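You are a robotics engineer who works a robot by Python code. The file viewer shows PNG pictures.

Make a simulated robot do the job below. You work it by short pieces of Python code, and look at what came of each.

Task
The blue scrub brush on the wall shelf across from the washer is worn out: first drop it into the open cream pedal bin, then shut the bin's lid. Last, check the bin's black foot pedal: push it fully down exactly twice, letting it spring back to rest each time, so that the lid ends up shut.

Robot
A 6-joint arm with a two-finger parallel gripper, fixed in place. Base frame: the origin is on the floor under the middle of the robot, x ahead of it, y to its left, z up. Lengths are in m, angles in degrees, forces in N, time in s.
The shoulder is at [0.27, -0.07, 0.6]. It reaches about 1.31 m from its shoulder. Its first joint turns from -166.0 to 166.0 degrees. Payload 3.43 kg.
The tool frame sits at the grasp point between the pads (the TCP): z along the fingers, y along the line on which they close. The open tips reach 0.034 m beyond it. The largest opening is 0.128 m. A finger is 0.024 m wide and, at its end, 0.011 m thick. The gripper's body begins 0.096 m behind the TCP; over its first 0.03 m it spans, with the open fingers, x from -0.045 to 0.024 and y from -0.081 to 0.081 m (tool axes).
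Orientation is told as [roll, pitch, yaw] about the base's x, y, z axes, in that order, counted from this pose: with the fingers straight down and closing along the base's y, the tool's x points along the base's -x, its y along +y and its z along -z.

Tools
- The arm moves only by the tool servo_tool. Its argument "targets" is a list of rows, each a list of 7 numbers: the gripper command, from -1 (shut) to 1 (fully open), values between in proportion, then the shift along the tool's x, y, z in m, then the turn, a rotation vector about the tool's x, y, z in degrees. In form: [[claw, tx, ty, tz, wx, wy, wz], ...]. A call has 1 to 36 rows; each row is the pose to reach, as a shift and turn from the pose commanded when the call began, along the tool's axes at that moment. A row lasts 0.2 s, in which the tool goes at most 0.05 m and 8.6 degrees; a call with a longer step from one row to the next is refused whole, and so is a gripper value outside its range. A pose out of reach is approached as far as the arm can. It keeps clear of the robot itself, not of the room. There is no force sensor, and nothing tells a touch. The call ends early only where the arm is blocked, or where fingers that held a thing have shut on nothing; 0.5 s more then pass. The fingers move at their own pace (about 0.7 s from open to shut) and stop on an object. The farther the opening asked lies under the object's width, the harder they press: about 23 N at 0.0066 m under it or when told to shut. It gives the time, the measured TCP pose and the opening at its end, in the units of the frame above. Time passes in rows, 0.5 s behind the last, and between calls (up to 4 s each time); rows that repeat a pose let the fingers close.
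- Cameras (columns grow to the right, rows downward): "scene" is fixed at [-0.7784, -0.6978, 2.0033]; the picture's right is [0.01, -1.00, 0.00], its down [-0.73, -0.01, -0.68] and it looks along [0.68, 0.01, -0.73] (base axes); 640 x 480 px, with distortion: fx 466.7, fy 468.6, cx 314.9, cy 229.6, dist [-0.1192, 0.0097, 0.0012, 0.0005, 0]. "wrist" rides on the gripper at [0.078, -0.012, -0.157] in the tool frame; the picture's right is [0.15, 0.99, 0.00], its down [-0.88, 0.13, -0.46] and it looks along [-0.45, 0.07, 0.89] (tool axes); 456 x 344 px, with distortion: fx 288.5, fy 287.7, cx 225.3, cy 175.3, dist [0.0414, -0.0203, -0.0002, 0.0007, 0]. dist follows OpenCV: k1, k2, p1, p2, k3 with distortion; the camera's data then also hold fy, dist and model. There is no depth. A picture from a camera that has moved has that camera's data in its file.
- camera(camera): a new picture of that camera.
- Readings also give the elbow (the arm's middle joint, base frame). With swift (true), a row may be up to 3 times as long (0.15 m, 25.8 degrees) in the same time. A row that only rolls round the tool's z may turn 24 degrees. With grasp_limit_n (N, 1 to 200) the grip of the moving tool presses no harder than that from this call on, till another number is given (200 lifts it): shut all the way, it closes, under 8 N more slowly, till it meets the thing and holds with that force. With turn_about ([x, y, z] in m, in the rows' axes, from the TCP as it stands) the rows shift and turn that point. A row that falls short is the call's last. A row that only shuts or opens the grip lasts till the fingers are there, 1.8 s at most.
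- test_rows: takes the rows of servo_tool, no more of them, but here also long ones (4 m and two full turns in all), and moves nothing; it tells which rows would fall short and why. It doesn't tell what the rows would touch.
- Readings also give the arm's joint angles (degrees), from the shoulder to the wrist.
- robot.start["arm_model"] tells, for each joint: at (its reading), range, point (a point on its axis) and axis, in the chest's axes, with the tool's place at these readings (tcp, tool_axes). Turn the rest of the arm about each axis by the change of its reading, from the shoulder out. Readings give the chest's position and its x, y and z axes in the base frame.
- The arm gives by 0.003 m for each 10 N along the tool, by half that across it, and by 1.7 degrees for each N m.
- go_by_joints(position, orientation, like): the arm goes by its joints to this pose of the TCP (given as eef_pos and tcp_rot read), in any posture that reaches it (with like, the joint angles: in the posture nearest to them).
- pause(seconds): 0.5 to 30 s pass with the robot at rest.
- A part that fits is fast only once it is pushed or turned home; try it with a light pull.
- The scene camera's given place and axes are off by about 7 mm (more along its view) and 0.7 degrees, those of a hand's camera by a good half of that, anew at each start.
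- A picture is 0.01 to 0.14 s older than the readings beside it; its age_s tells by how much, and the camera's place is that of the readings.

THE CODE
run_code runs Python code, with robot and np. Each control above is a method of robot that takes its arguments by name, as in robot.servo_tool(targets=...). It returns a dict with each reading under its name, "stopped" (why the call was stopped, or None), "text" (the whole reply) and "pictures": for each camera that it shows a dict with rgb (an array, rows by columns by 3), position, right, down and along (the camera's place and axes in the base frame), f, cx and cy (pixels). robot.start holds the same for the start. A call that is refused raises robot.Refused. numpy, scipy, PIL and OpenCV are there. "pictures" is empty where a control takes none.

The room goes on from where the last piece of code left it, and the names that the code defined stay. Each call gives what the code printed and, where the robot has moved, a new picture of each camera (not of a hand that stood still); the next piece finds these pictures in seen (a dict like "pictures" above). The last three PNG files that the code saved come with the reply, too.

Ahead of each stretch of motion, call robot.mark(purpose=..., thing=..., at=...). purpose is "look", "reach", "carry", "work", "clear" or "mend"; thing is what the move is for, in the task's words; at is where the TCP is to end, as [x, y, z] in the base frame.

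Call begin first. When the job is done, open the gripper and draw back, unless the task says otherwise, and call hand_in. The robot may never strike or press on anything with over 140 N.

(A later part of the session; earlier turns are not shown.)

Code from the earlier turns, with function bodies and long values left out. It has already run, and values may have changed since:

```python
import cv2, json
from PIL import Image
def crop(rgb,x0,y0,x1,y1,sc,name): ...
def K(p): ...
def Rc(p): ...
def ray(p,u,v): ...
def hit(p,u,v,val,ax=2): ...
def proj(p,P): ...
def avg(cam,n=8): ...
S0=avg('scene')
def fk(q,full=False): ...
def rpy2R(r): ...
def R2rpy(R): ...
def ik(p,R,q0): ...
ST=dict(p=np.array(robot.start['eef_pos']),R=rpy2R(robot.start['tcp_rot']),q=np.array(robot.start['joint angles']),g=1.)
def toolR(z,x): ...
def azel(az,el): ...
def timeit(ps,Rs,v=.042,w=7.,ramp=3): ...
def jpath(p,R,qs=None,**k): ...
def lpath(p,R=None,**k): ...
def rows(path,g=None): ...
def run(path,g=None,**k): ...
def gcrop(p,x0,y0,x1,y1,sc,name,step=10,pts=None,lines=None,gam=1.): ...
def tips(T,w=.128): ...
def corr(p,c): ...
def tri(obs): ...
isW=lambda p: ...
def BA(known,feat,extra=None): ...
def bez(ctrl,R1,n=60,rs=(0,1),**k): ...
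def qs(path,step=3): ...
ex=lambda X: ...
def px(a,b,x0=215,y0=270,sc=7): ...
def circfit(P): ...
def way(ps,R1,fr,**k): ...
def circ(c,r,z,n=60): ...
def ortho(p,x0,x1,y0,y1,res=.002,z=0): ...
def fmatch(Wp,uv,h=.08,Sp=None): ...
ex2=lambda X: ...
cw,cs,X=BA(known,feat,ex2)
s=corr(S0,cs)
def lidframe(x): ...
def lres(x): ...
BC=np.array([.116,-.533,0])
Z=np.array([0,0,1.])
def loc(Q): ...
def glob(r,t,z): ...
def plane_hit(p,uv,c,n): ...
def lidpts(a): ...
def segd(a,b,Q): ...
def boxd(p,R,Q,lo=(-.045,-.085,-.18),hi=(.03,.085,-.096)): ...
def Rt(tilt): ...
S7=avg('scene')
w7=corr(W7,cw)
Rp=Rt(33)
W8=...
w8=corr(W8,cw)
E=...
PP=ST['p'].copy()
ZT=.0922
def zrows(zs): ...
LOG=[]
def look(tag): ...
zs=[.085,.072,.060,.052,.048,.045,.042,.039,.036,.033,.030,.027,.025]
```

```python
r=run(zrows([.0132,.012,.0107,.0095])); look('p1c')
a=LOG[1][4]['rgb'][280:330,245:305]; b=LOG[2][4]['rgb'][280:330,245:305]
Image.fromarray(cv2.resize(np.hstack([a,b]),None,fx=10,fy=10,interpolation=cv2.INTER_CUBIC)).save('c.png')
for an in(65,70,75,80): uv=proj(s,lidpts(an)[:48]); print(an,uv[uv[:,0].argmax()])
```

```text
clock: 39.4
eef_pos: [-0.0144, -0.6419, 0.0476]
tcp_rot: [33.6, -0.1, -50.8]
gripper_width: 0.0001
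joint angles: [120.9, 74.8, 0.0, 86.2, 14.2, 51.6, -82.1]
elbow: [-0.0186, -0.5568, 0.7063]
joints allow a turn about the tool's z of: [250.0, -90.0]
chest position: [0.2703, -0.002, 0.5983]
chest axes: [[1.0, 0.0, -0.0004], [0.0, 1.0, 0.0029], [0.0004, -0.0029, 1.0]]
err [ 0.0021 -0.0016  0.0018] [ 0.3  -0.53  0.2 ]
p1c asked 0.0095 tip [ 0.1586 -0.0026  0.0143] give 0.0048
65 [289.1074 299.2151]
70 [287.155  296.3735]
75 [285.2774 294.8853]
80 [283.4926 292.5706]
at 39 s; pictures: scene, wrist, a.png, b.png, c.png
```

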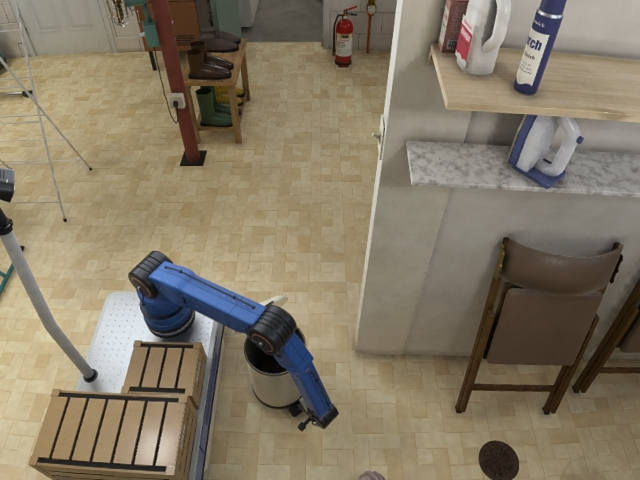

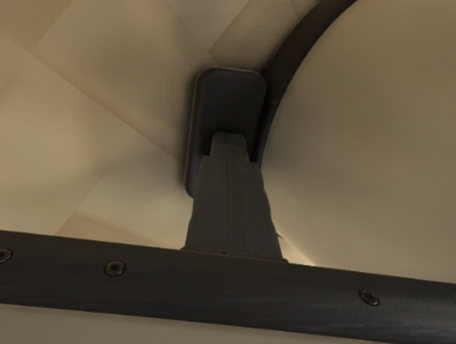

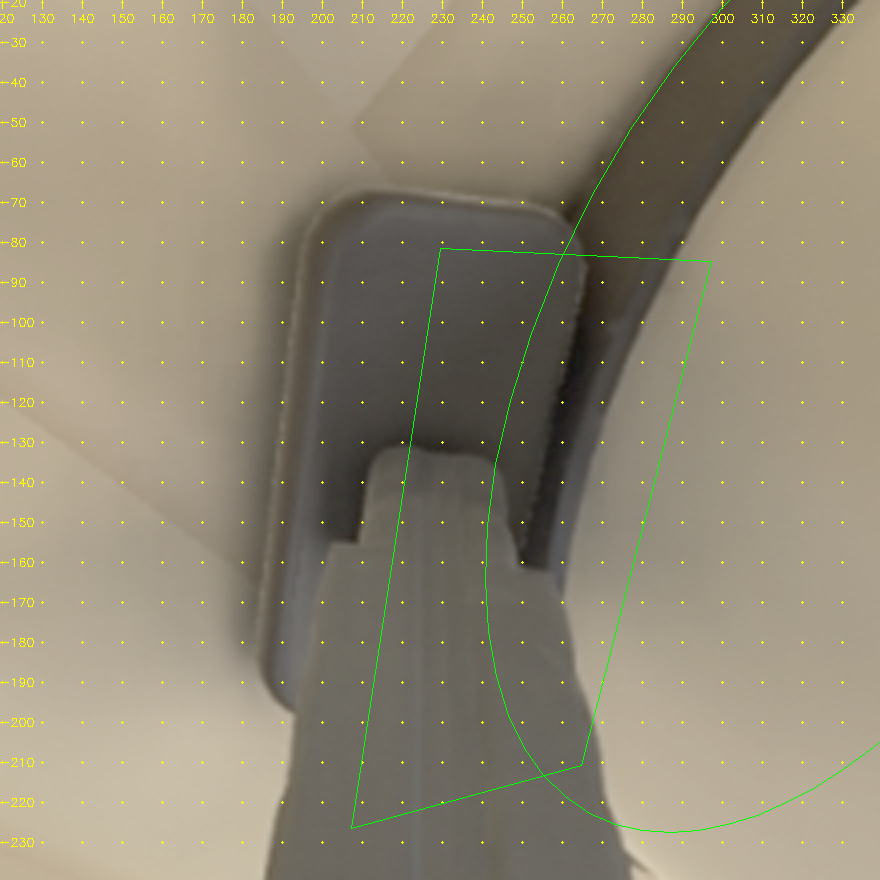

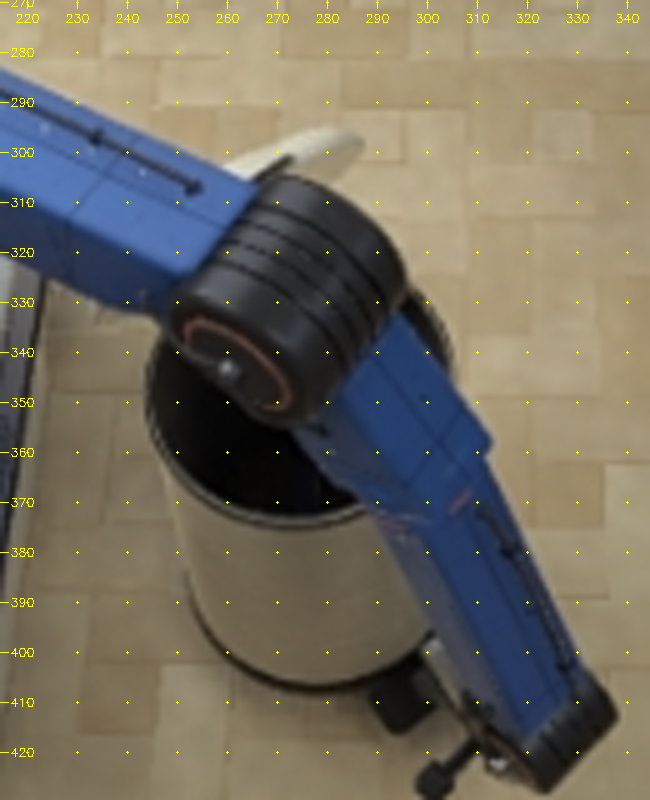

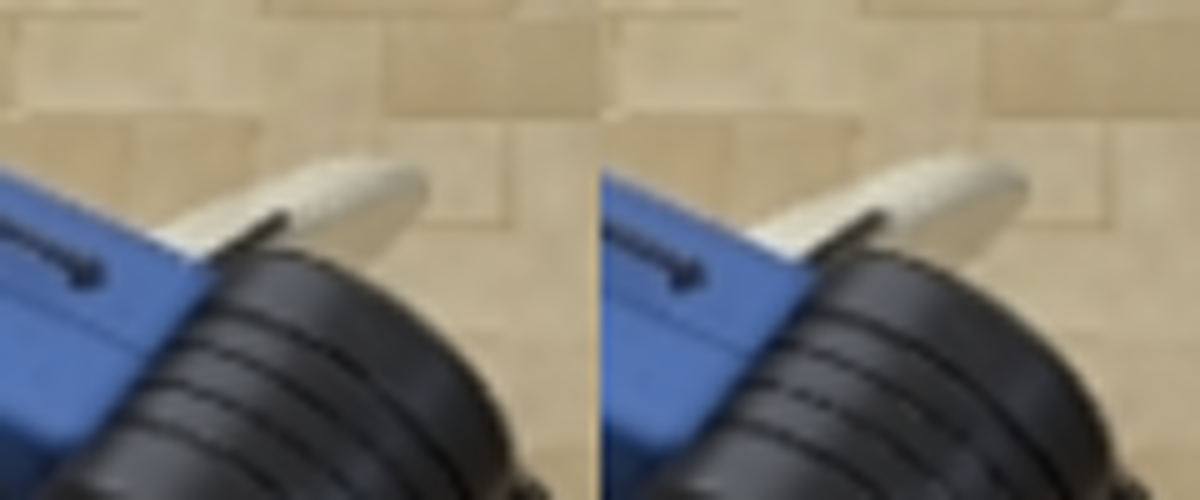

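```python
up=[.015,.021,.027,.032,.037,.043,.051,.057]
robot.mark(purpose='work',thing="bin's black foot pedal",at=zrows([.057])[0][0].tolist())
r=run(zrows(up)); look('r1')
```

```text
clock: 41.4
eef_pos: [-0.0139, -0.6407, 0.0893]
tcp_rot: [32.9, -0.1, -50.9]
gripper_width: 0.0001
joint angles: [120.8, 70.7, 0.0, 89.4, 14.1, 51.9, -81.9]
elbow: [-0.0112, -0.546, 0.7506]
joints allow a turn about the tool's z of: [250.0, -90.0]
chest position: [0.2703, -0.0023, 0.5983]
chest axes: [[1.0, 0.0, -0.0004], [0.0, 1.0, 0.0034], [0.0004, -0.0034, 1.0]]
err [ 0.0026 -0.0004 -0.004 ] [-0.14  0.01  0.1 ]
r1 asked 0.0570 tip [ 0.1578 -0.002   0.0559] give -0.0011
at 41 s; pictures: scene, wrist, a.png, b.png
```

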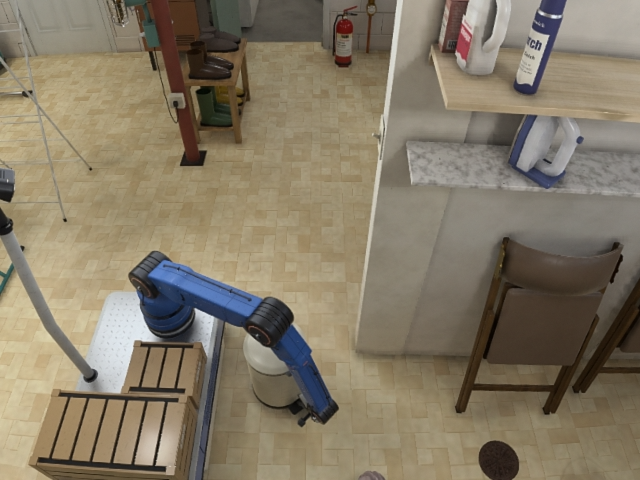

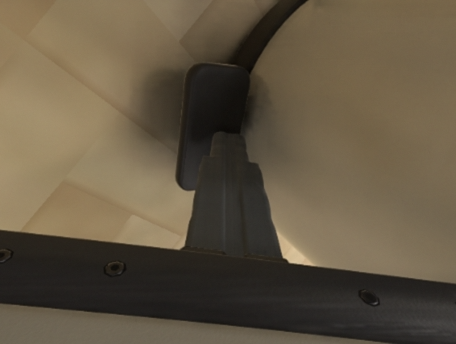

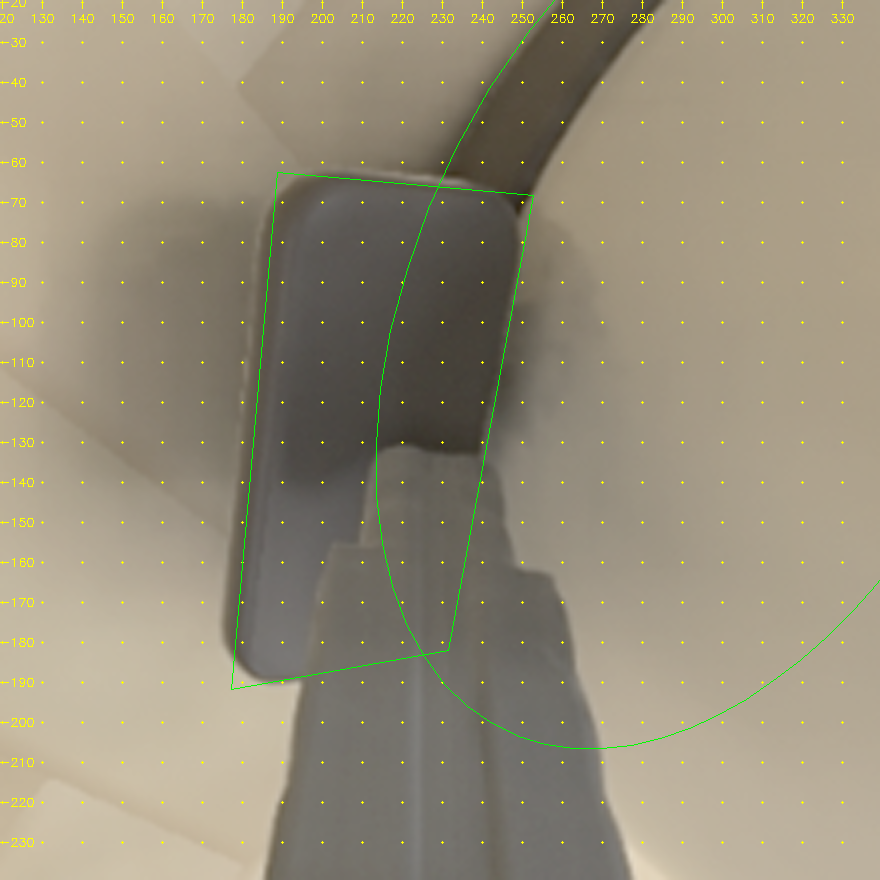

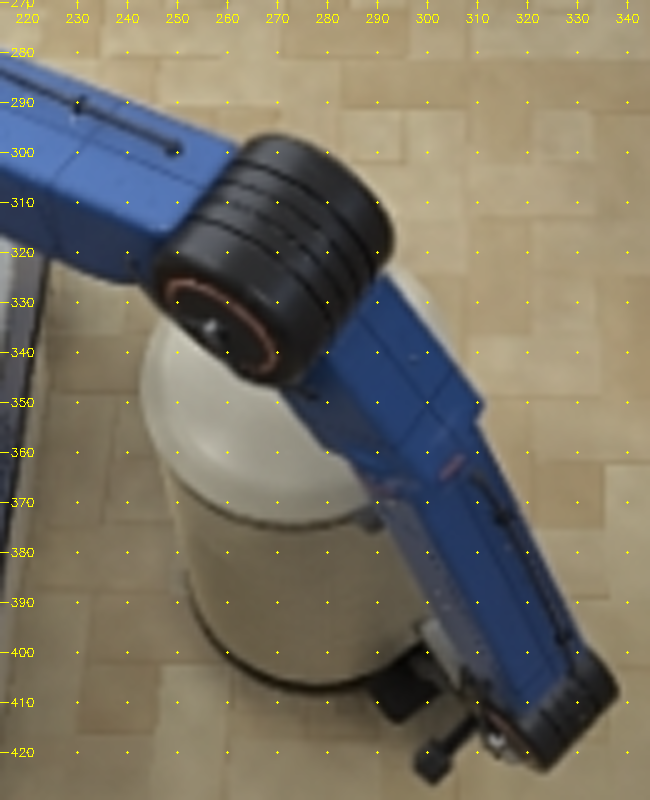

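```python
zs=[.051,.046,.042,.038,.034,.030,.0265,.023,.020,.0175,.015,.013,.011,.0095]
robot.mark(purpose='work',thing="bin's black foot pedal",at=zrows([.0145])[0][0].tolist())
r=run(zrows(zs)); look('p2')
a=LOG[2][4]['rgb'][280:330,245:305]; b=LOG[-1][4]['rgb'][280:330,245:305]
Image.fromarray(cv2.resize(np.hstack([a,b]),None,fx=10,fy=10,interpolation=cv2.INTER_CUBIC)).save('c.png')
```

```text
clock: 44.5
eef_pos: [-0.0147, -0.6384, 0.0463]
tcp_rot: [33.7, 0.0, -50.8]
gripper_width: 0.0001
joint angles: [120.9, 74.9, 0.0, 86.1, 14.2, 51.8, -82.2]
elbow: [-0.0217, -0.5532, 0.7078]
joints allow a turn about the tool's z of: [250.0, -90.0]
chest position: [0.2703, -0.0018, 0.5983]
chest axes: [[1.0, 0.0001, -0.0004], [-0.0001, 1.0, 0.0027], [0.0004, -0.0027, 1.0]]
err [0.0018 0.0019 0.0005] [ 0.44 -0.54  0.2 ]
p2 asked 0.0095 tip [0.1565 0.0004 0.013 ] give 0.0035
at 44 s; pictures: scene, wrist, a.png, b.png, c.png
```

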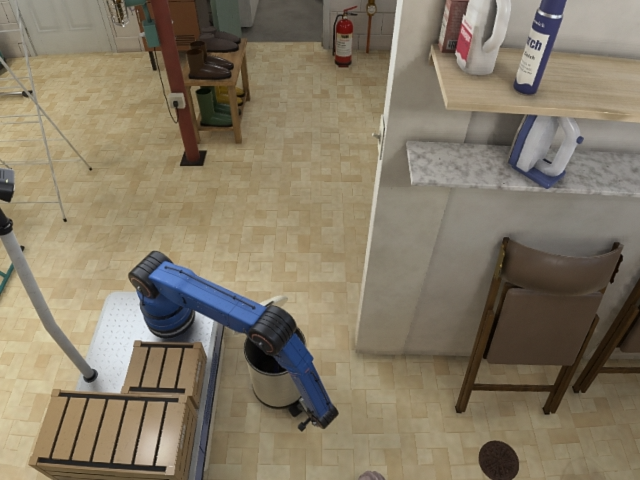

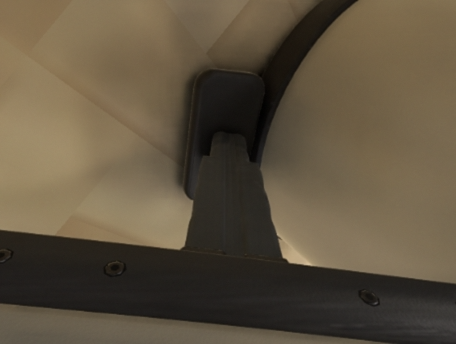

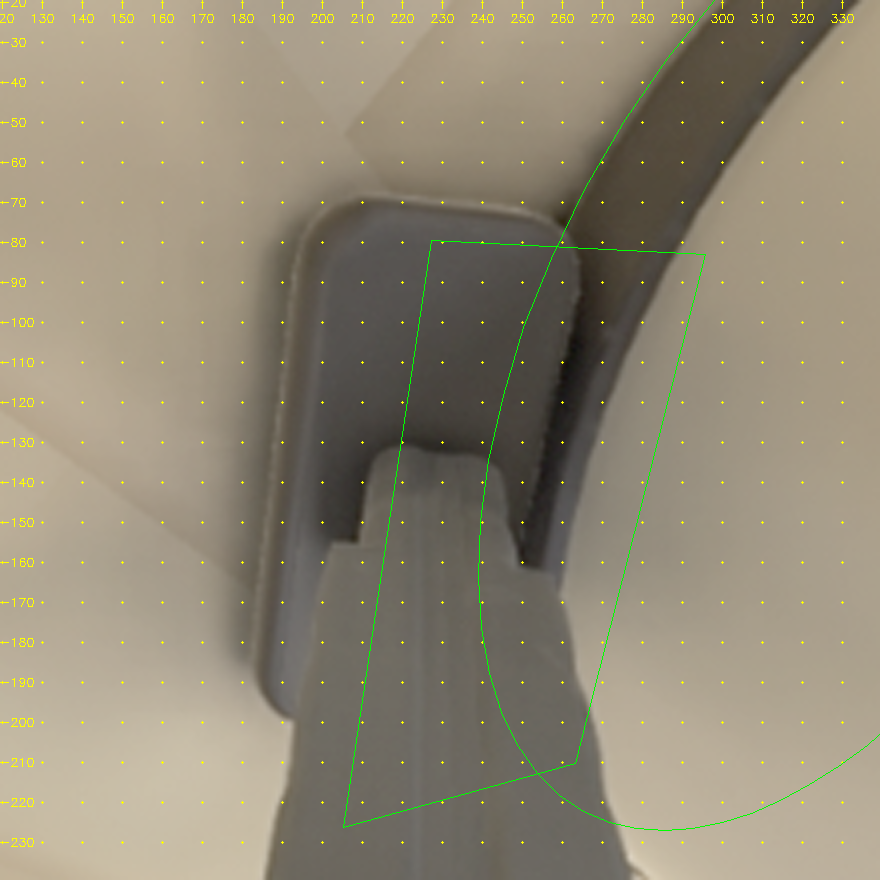

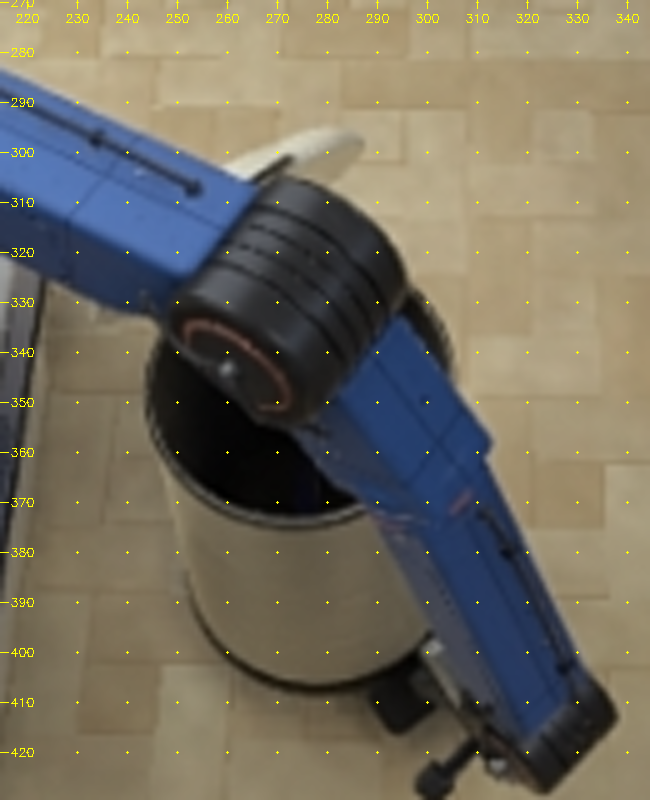

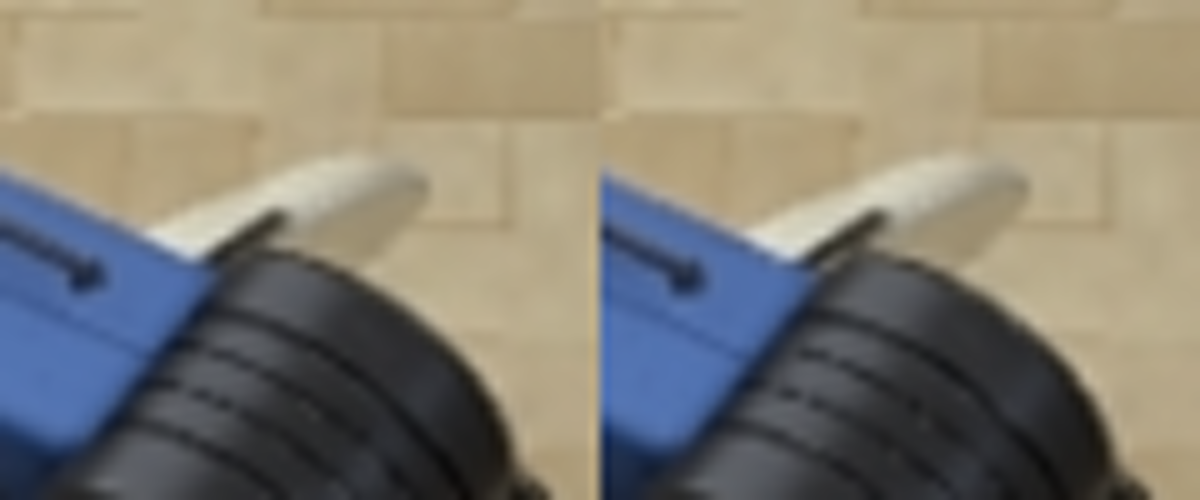

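```python
P=glob(.255,0,.48)
rel=zrows([.015,.021,.027,.032,.037,.043,.052])
keep=ST['p']; ST['p']=rel[-1][0]
out=way([glob(.225,0,.21),P],Rp,[.5,1],ramp=2); ST['p']=keep
path=rel+out
g=[1. if loc(p)[0,0]>.24 else -1. for p,R in path]
robot.mark(purpose='clear',thing="bin's black foot pedal",at=P.tolist())
r=run(path,g=g)
W9=avg('wrist',4); S9=avg('scene',4)
gcrop(corr(W9,cw),0,0,456,300,2,'a.png',step=40,lines=[circ(BC,.123,.343)],gam=.8)
Image.fromarray(cv2.resize(np.hstack([q['rgb'][270:430,215:325] for q in(S0,S7,S9)]),None,fx=4,fy=4,interpolation=cv2.INTER_CUBIC)).save('b.png')
Image.fromarray(np.clip(abs(S9['rgb'].astype(int)-S0['rgb'])*4,0,255).astype(np.uint8)).save('c.png')
```

```text
clock: 48.8
eef_pos: [-0.0828, -0.6943, 0.4738]
tcp_rot: [33.0, 0.0, -51.2]
gripper_width: 0.128
joint angles: [123.0, 45.8, 0.0, 84.1, 10.0, 81.7, -76.2]
elbow: [0.0263, -0.4385, 0.9681]
joints allow a turn about the tool's z of: [240.0, -90.0]
chest position: [0.2703, -0.0021, 0.5983]
chest axes: [[1.0, 0.0001, -0.0004], [-0.0001, 1.0, 0.0032], [0.0004, -0.0032, 1.0]]
err [-0.0006 -0.0008 -0.0062] [-0.  -0.  -0.2]
at 49 s; pictures: scene, wrist, a.png, b.png, c.png
```

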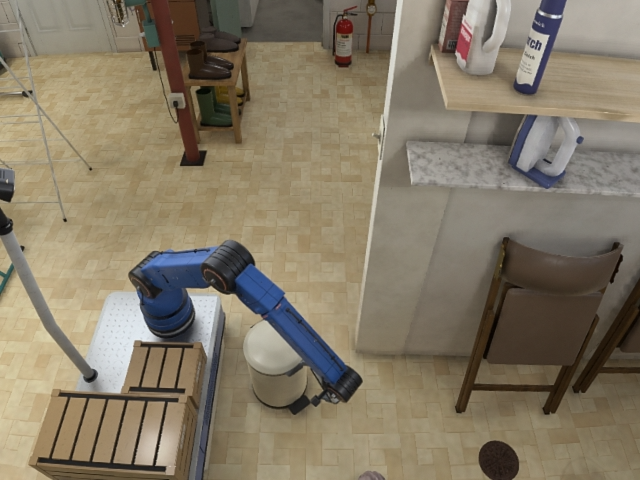

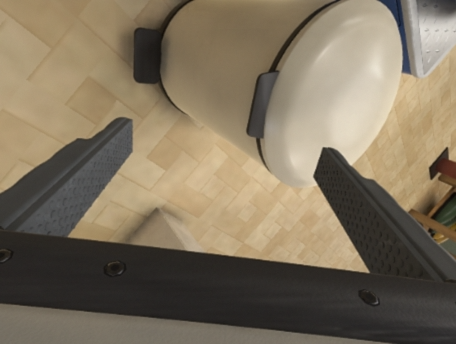

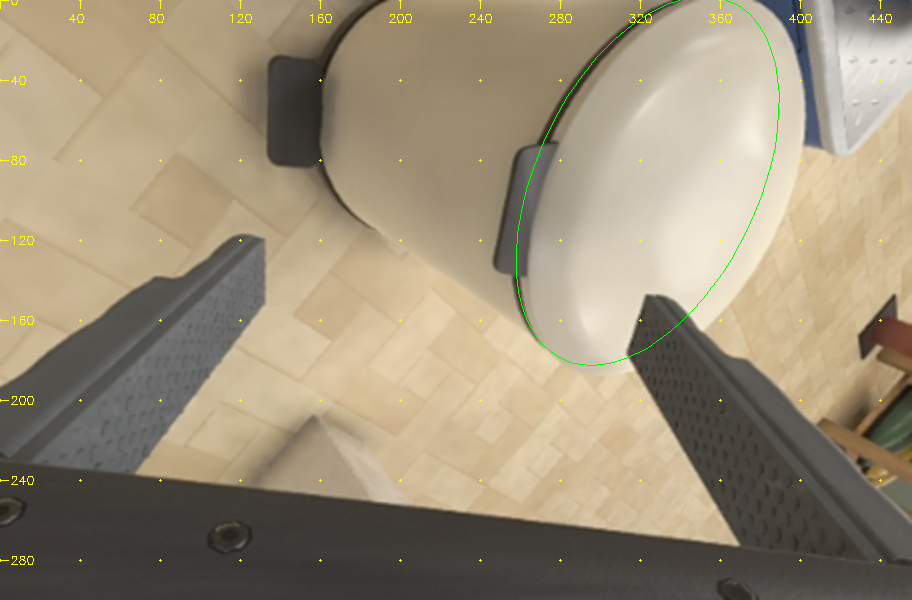

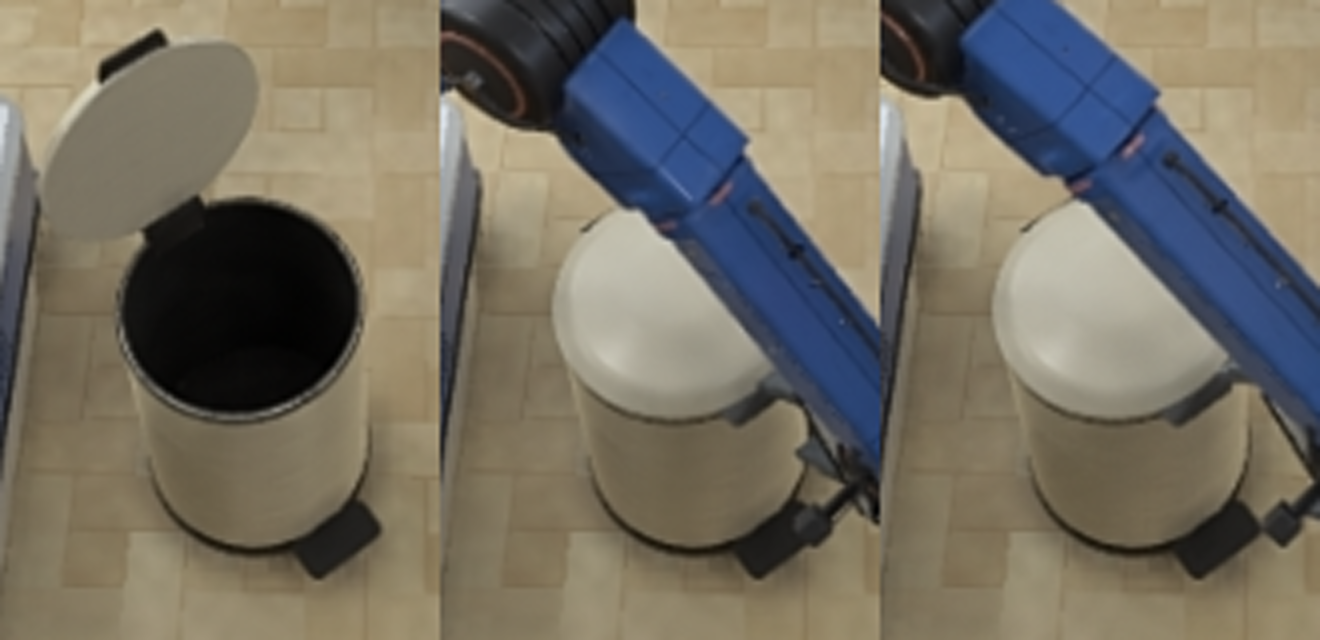

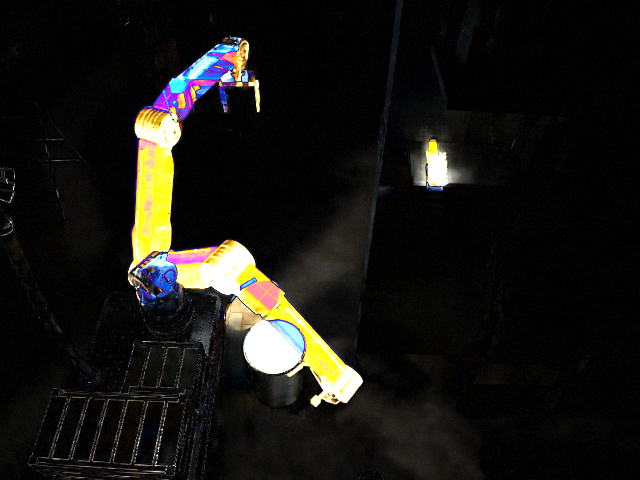

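Request:
hand_in()

```text
Handed in.
```

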